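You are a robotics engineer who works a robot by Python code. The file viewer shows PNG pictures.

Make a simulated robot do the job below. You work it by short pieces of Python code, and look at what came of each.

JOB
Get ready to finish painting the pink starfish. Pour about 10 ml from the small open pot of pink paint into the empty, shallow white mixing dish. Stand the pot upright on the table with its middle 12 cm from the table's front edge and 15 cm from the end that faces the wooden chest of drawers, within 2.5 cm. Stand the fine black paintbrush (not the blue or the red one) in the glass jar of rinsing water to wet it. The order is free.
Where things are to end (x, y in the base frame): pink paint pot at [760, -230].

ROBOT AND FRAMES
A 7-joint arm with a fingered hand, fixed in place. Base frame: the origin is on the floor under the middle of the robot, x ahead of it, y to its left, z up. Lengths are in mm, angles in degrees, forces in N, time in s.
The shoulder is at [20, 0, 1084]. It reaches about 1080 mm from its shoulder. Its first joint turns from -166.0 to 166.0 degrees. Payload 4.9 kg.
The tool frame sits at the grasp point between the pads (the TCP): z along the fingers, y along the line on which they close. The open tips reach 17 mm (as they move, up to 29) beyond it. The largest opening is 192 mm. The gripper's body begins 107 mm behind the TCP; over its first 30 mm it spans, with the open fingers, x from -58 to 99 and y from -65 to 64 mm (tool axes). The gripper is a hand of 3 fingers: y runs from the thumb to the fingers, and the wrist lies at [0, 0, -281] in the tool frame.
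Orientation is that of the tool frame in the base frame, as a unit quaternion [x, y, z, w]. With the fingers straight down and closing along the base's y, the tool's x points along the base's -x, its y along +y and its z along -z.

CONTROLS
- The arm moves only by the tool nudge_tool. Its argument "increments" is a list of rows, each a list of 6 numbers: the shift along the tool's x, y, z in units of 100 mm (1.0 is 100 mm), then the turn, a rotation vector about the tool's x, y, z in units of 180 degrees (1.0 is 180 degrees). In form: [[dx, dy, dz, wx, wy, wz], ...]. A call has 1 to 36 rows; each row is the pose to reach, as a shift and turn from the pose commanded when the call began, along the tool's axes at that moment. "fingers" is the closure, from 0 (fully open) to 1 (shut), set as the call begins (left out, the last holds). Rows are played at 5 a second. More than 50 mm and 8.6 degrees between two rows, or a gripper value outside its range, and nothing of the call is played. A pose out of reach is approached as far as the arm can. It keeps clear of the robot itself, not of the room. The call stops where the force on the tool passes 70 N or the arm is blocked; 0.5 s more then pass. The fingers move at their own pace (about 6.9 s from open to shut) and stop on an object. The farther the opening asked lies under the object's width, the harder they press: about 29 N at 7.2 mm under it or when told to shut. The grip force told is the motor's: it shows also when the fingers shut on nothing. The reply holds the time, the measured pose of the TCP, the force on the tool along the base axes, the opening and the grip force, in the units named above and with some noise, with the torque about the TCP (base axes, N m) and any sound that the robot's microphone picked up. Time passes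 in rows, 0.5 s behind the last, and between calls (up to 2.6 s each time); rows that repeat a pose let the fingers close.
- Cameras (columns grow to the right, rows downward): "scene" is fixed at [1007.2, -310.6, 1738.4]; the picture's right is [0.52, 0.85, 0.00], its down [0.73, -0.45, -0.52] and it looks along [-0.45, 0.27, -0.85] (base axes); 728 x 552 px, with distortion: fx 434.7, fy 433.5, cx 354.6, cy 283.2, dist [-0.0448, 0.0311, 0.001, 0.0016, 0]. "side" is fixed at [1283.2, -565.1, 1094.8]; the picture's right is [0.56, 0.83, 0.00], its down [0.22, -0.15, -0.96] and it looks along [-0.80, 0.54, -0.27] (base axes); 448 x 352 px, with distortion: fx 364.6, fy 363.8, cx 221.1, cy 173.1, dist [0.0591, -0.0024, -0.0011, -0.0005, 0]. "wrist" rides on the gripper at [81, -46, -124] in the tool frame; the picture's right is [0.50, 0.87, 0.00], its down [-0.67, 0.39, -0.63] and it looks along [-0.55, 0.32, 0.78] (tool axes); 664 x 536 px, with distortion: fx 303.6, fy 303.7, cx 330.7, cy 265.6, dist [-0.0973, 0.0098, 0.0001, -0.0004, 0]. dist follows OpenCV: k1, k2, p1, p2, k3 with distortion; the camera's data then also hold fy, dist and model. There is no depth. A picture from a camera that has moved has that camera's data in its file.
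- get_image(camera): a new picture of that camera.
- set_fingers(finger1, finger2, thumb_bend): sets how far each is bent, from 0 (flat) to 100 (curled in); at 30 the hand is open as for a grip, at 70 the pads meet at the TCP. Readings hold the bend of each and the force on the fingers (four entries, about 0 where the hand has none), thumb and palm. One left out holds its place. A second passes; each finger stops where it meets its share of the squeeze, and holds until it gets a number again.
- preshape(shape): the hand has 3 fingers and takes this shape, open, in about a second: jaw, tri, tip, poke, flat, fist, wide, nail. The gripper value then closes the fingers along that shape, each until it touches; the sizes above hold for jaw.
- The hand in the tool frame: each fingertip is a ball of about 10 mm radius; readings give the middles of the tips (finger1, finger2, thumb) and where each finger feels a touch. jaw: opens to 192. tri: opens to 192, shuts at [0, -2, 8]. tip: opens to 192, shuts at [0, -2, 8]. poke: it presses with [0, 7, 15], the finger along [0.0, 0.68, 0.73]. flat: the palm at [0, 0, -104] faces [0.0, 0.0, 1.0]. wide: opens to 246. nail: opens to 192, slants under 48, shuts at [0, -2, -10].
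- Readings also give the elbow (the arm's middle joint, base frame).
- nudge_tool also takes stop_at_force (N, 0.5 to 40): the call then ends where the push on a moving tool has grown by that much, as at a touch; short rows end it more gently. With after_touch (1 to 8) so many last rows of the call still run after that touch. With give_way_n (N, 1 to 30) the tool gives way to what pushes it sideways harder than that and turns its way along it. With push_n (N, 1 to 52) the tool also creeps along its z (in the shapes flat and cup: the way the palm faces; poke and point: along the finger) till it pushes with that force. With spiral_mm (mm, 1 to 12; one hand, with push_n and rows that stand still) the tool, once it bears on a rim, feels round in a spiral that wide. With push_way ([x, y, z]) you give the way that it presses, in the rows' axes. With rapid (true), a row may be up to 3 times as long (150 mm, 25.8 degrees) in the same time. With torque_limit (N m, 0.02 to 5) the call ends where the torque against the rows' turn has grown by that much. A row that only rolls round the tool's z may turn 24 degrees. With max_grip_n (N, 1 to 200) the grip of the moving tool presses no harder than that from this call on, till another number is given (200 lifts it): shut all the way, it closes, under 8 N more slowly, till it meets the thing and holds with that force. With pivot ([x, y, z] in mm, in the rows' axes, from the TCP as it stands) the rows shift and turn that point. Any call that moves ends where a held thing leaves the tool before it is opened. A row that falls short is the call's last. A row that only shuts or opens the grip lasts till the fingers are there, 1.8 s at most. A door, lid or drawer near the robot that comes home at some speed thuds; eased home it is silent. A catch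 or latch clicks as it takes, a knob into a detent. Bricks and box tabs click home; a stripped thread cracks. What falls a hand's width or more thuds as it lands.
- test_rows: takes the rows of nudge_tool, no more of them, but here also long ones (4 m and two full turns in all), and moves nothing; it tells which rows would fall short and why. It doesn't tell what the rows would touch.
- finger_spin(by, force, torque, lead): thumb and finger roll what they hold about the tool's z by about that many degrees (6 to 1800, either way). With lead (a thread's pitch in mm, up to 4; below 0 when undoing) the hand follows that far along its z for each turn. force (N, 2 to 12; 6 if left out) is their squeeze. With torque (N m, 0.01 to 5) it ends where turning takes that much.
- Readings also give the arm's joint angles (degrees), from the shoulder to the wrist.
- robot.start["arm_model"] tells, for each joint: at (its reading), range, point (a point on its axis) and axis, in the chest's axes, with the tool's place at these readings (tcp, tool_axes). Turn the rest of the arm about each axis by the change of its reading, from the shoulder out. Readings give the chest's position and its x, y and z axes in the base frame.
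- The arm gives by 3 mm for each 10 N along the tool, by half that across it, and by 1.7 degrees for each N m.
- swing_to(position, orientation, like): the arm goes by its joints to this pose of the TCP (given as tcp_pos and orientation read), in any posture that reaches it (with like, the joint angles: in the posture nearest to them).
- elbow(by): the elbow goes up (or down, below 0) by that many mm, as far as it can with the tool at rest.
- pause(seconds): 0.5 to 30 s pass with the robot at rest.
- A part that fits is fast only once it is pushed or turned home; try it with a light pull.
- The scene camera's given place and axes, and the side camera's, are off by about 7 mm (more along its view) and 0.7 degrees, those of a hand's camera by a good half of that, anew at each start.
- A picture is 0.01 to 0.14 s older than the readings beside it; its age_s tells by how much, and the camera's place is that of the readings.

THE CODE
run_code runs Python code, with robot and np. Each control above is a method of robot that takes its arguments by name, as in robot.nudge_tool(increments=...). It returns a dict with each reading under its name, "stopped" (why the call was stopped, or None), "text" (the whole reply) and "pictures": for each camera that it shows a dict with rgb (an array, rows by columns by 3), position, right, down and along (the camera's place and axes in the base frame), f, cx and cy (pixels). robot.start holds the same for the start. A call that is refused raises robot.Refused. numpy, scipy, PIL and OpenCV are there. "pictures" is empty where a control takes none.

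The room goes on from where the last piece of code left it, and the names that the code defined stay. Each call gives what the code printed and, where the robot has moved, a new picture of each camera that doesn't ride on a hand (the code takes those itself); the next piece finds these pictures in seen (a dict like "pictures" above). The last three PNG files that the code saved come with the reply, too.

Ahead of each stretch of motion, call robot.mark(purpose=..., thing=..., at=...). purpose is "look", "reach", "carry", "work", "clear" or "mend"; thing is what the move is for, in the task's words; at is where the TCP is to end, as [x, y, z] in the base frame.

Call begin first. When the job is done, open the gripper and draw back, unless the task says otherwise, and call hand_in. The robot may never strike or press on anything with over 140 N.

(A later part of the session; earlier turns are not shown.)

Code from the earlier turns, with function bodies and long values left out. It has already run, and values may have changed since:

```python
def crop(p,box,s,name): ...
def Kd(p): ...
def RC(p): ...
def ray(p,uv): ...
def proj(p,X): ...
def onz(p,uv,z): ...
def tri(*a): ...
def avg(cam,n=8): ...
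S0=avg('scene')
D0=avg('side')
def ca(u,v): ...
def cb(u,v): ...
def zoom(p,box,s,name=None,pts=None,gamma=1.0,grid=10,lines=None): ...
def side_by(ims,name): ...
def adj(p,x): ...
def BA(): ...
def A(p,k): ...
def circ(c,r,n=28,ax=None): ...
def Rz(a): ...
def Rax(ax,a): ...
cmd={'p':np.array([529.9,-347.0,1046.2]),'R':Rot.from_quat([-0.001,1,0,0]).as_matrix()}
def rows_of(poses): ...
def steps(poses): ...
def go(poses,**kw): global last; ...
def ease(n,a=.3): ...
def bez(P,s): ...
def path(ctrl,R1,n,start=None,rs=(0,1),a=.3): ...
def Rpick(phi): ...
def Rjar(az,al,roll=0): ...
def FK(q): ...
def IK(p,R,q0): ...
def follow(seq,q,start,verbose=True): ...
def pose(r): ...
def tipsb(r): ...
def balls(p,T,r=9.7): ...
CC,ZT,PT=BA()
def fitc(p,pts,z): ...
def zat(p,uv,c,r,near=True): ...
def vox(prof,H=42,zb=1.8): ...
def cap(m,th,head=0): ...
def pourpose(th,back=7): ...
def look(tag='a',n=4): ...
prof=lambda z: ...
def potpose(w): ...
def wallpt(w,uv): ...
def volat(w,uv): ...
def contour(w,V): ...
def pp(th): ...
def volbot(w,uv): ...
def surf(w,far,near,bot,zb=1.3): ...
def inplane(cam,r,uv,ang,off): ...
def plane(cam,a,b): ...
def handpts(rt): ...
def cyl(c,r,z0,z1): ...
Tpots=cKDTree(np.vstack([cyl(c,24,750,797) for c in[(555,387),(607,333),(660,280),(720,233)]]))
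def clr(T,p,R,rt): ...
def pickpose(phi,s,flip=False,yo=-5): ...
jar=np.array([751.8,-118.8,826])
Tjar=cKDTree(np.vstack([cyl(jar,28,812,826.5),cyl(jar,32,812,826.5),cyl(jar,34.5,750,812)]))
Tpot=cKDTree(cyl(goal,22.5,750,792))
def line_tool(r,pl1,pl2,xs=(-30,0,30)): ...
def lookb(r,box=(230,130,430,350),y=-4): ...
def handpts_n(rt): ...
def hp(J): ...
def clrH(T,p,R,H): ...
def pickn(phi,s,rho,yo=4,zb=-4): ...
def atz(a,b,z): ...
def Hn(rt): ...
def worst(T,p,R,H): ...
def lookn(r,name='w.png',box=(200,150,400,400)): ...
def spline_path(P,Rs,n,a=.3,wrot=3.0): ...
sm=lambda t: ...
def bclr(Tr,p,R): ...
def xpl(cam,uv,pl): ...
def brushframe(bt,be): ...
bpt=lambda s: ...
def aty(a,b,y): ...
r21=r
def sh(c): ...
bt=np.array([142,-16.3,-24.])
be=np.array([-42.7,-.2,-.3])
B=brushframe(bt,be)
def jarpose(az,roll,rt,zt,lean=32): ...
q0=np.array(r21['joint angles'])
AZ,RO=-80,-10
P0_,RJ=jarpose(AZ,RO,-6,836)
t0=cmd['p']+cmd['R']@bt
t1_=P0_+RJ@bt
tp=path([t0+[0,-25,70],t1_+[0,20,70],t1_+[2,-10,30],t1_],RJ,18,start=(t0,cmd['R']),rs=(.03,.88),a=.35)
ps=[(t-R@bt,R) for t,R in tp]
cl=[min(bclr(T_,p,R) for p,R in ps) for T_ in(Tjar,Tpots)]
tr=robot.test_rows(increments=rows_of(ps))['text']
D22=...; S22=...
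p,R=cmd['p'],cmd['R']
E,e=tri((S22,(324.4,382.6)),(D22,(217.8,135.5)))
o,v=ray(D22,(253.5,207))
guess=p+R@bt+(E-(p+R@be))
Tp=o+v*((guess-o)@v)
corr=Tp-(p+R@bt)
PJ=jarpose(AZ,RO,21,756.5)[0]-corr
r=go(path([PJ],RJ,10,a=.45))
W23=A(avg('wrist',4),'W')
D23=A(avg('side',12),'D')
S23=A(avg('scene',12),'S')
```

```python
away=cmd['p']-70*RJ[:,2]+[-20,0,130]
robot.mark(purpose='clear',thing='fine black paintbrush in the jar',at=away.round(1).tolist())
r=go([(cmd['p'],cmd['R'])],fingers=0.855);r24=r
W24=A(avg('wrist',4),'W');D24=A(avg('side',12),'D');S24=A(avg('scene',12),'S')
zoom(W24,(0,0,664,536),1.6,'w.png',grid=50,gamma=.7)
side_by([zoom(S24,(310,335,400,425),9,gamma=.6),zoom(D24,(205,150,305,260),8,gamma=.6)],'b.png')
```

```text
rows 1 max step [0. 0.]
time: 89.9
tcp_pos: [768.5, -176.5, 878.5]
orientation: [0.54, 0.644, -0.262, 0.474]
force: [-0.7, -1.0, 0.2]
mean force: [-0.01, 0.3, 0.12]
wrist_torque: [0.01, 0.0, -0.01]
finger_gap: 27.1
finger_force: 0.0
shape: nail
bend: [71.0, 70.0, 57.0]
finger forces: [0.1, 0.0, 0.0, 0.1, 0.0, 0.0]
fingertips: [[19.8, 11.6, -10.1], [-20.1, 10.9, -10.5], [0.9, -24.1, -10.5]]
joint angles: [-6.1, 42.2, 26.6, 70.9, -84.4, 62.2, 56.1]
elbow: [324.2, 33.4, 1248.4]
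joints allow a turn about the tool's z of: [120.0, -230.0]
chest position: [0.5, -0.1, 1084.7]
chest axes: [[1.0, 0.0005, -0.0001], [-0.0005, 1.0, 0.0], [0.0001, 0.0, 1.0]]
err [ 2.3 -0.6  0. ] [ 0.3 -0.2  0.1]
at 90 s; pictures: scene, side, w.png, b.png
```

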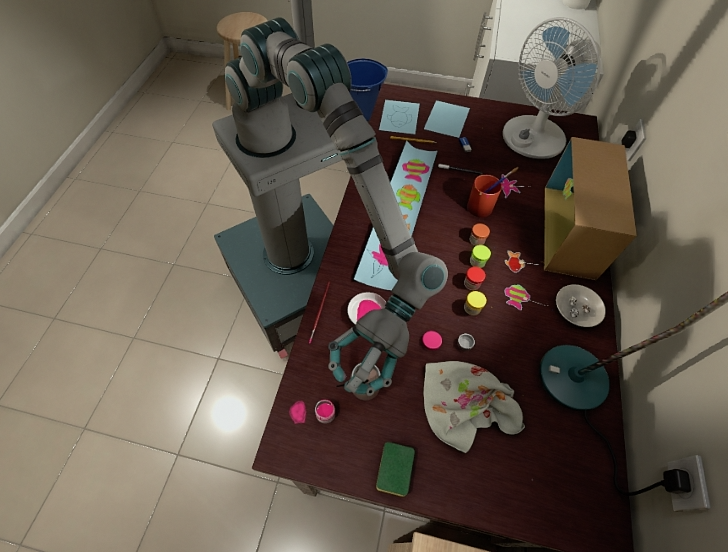

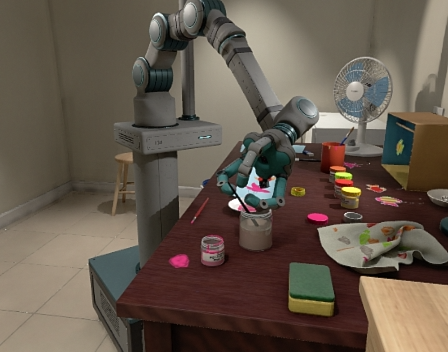

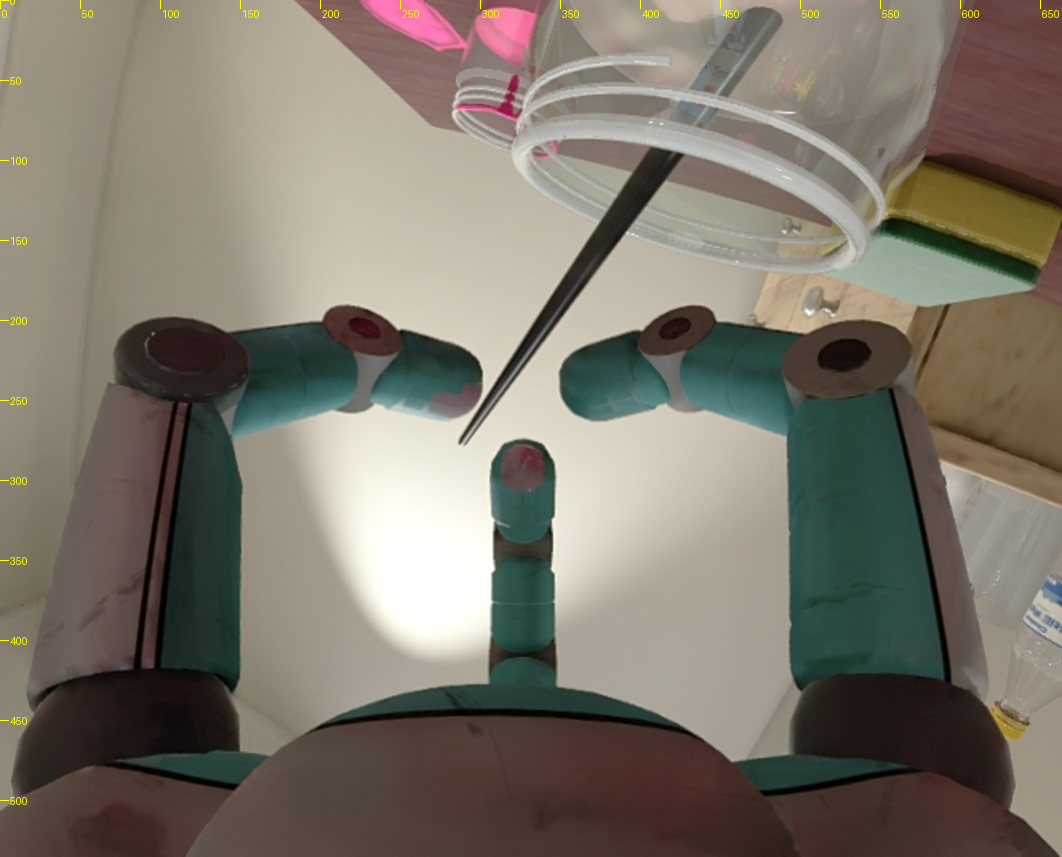

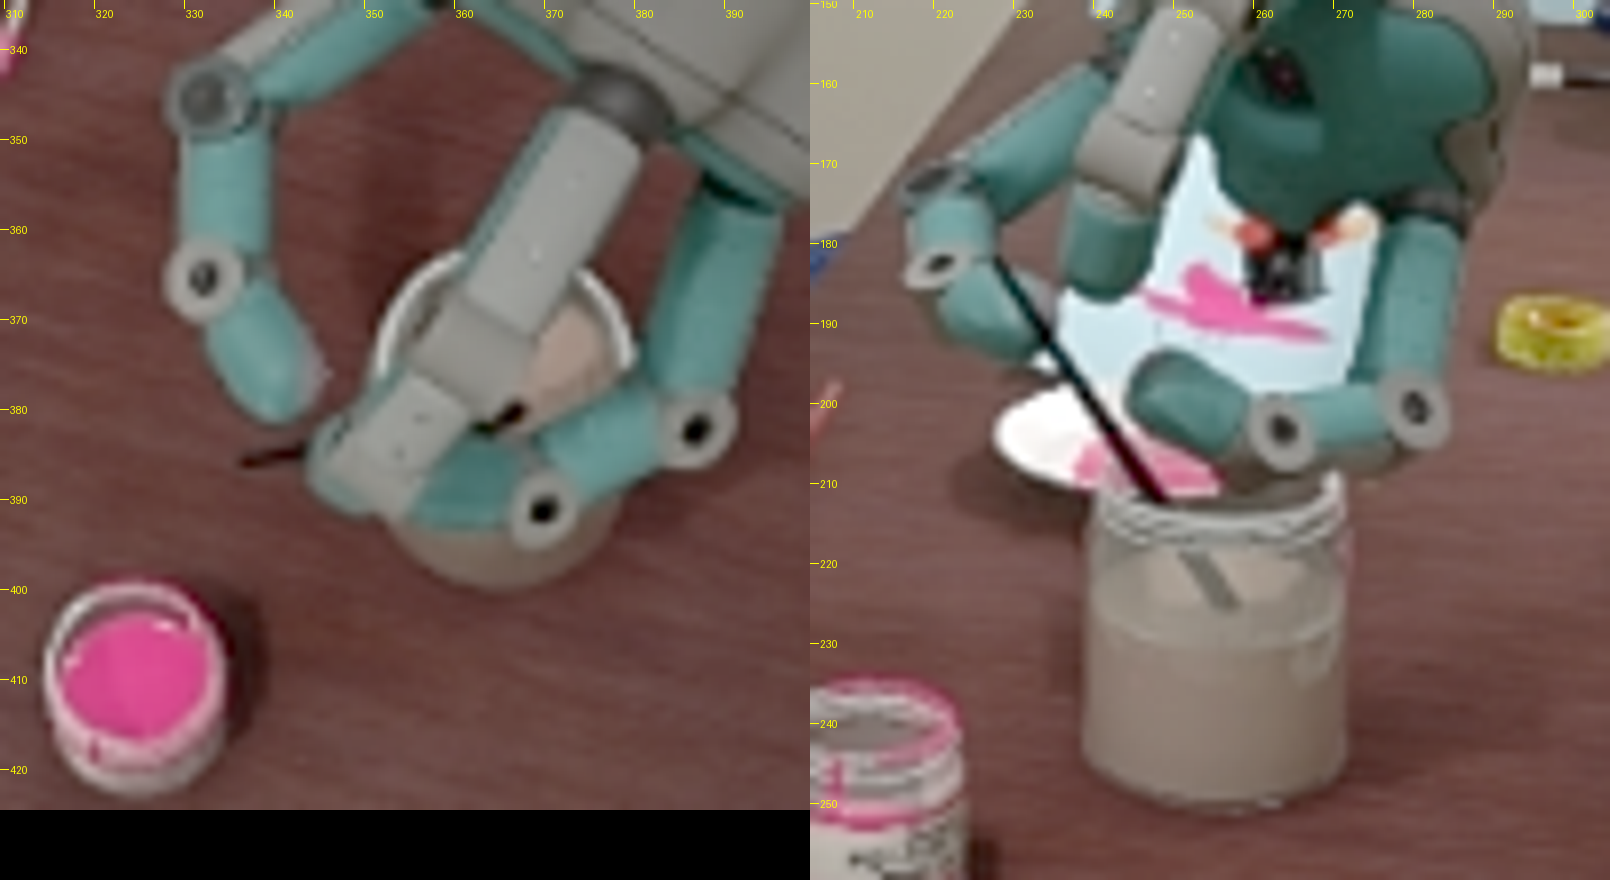

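```python
away=np.array([700,-50,1070.])
robot.mark(purpose='clear',thing='fine black paintbrush in the jar',at=away.tolist())
ps=path([cmd['p']+[-12,40,62],away],RJ,14,a=.14)
print([round(clrH(Tjar,p,R,Hn(24))) for p,R in ps[:5]])
r=go(ps,fingers=0.0)
```

```text
[17, 30, 47, 64, 80]
rows 14 max step [19.8  0. ]
time: 93.0
tcp_pos: [702.4, -50.8, 1070.3]
orientation: [0.54, 0.644, -0.262, 0.474]
force: [-0.1, -0.2, -1.1]
wrist_torque: [0.01, 0.01, 0.0]
finger_gap: 191.3
finger_force: 0.1
shape: nail
bend: [30.0, 30.0, 30.0]
finger forces: [0.0, 0.0, 0.1, 0.1, 0.1, 0.0]
fingertips: [[91.5, 53.1, 7.8], [-92.1, 52.6, 8.2], [0.4, -106.7, 8.5]]
joint angles: [-19.8, 20.9, 23.5, 82.4, -70.8, 74.7, 44.9]
elbow: [225.3, 75.6, 1353.0]
joints allow a turn about the tool's z of: [130.0, -220.0]
chest position: [0.5, -0.1, 1084.7]
chest axes: [[1.0, 0.0005, -0.0001], [-0.0005, 1.0, 0.0], [0.0001, 0.0, 1.0]]
err [ 2.4 -0.8  0.3] [ 0.3 -0.2  0.1]
at 93 s; pictures: scene, side
```

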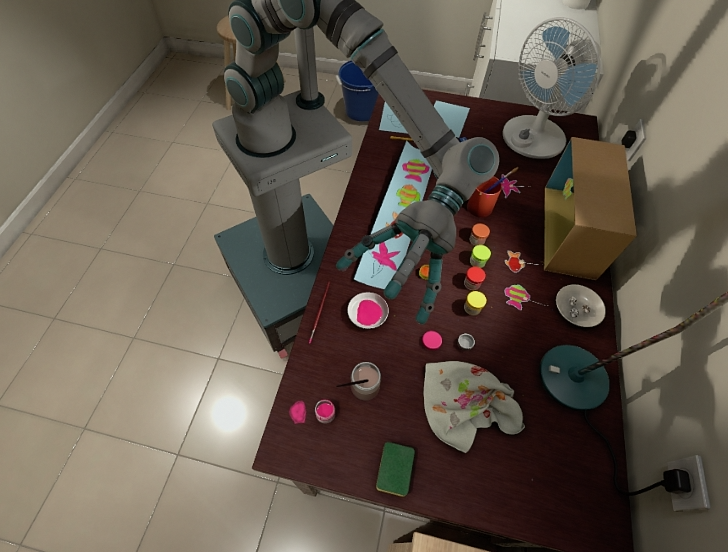

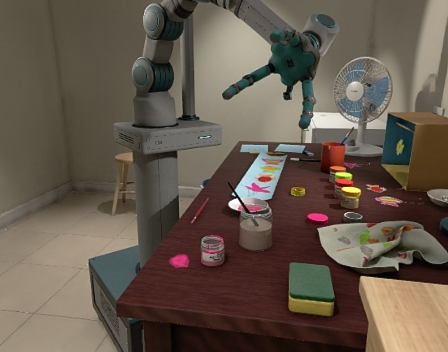

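```python
DF=A(avg('side',12),'D');SF=A(avg('scene',12),'S')
P_,e=tri((SF,(324.6,408.7)),(DF,(212.3,241)));u=PT['farcorner']-PT['corner'];u/=np.linalg.norm(u);v=np.array([u[1],-u[0],0])
print('pot rim',P_,e,'from end',(P_-PT['corner'])@u,'from front',(P_-PT['corner'])@v)
side_by([zoom(S0,(270,90,640,510),2.4,gamma=.8,grid=0),zoom(SF,(270,90,640,510),2.4,gamma=.8,grid=0)],'a.png')
side_by([zoom(D0,(160,110,448,330),3.2,gamma=.8,grid=0),zoom(DF,(160,110,448,330),3.2,gamma=.8,grid=0)],'b.png')
```

```text
pot rim [ 759.4 -228.3  790.2] [0.4, 0.4] from end 151.01785014887125 from front 121.8076620371887
at 93 s; pictures: a.png, b.png
```

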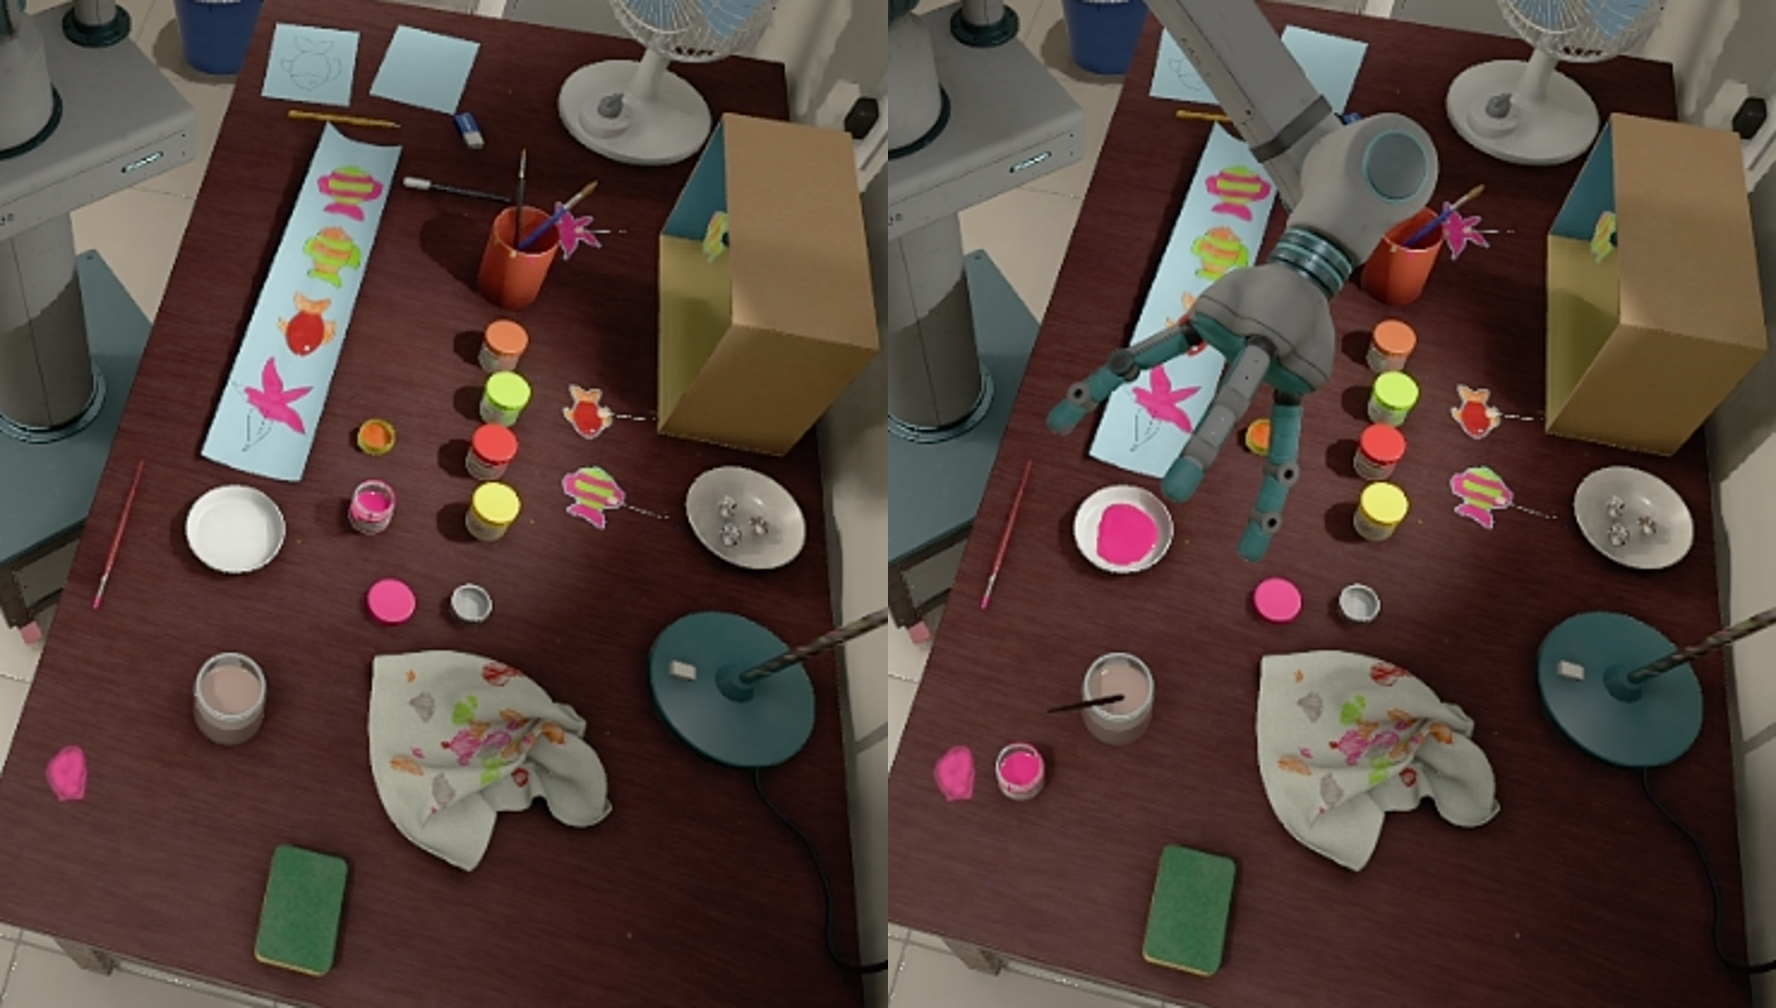

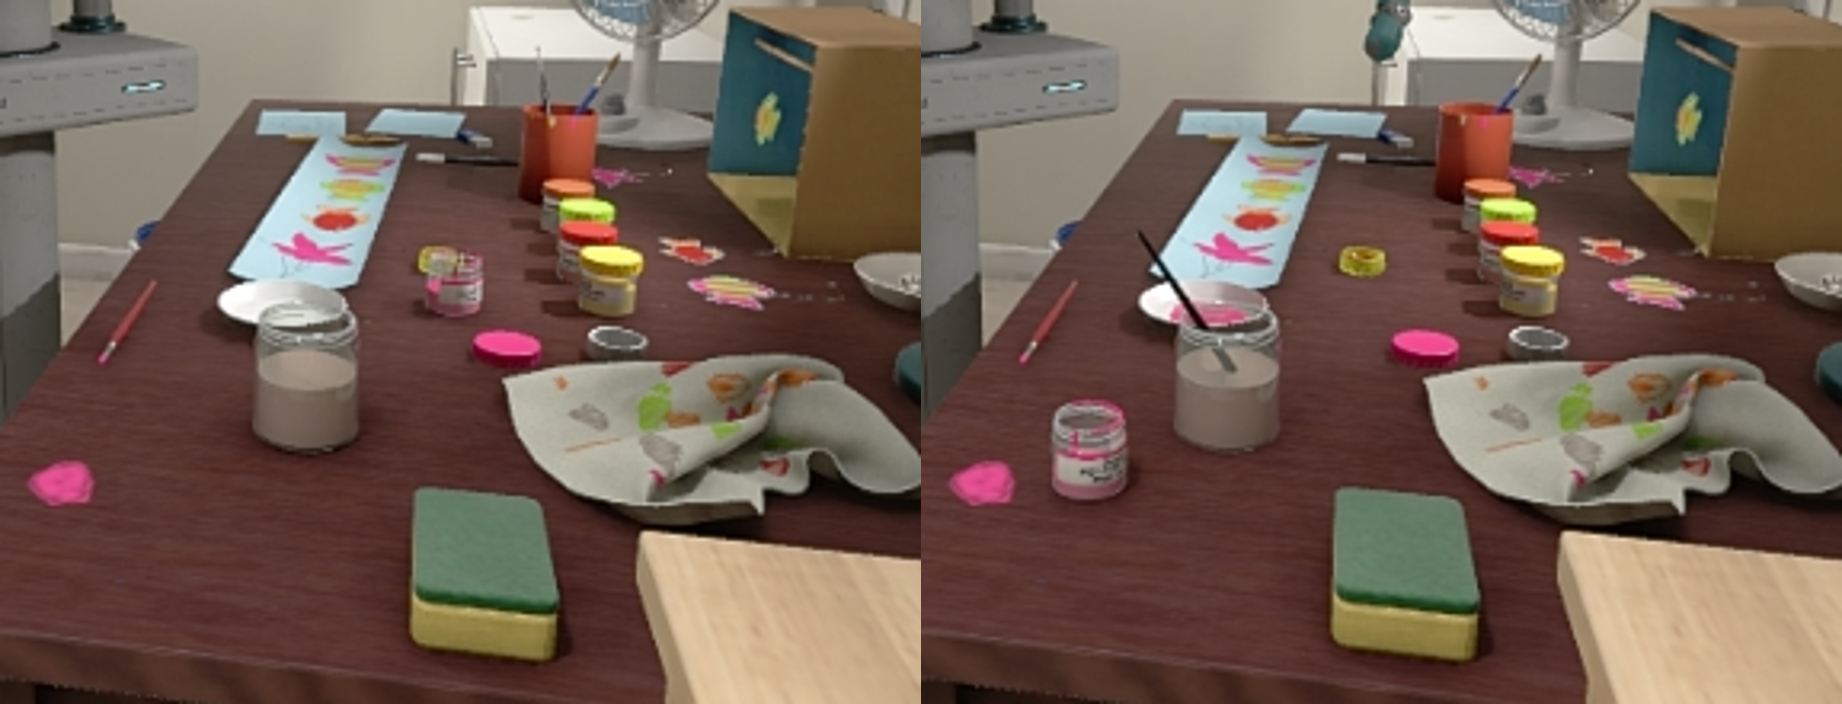

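Request:
hand_in()

```text
Handed in.
```

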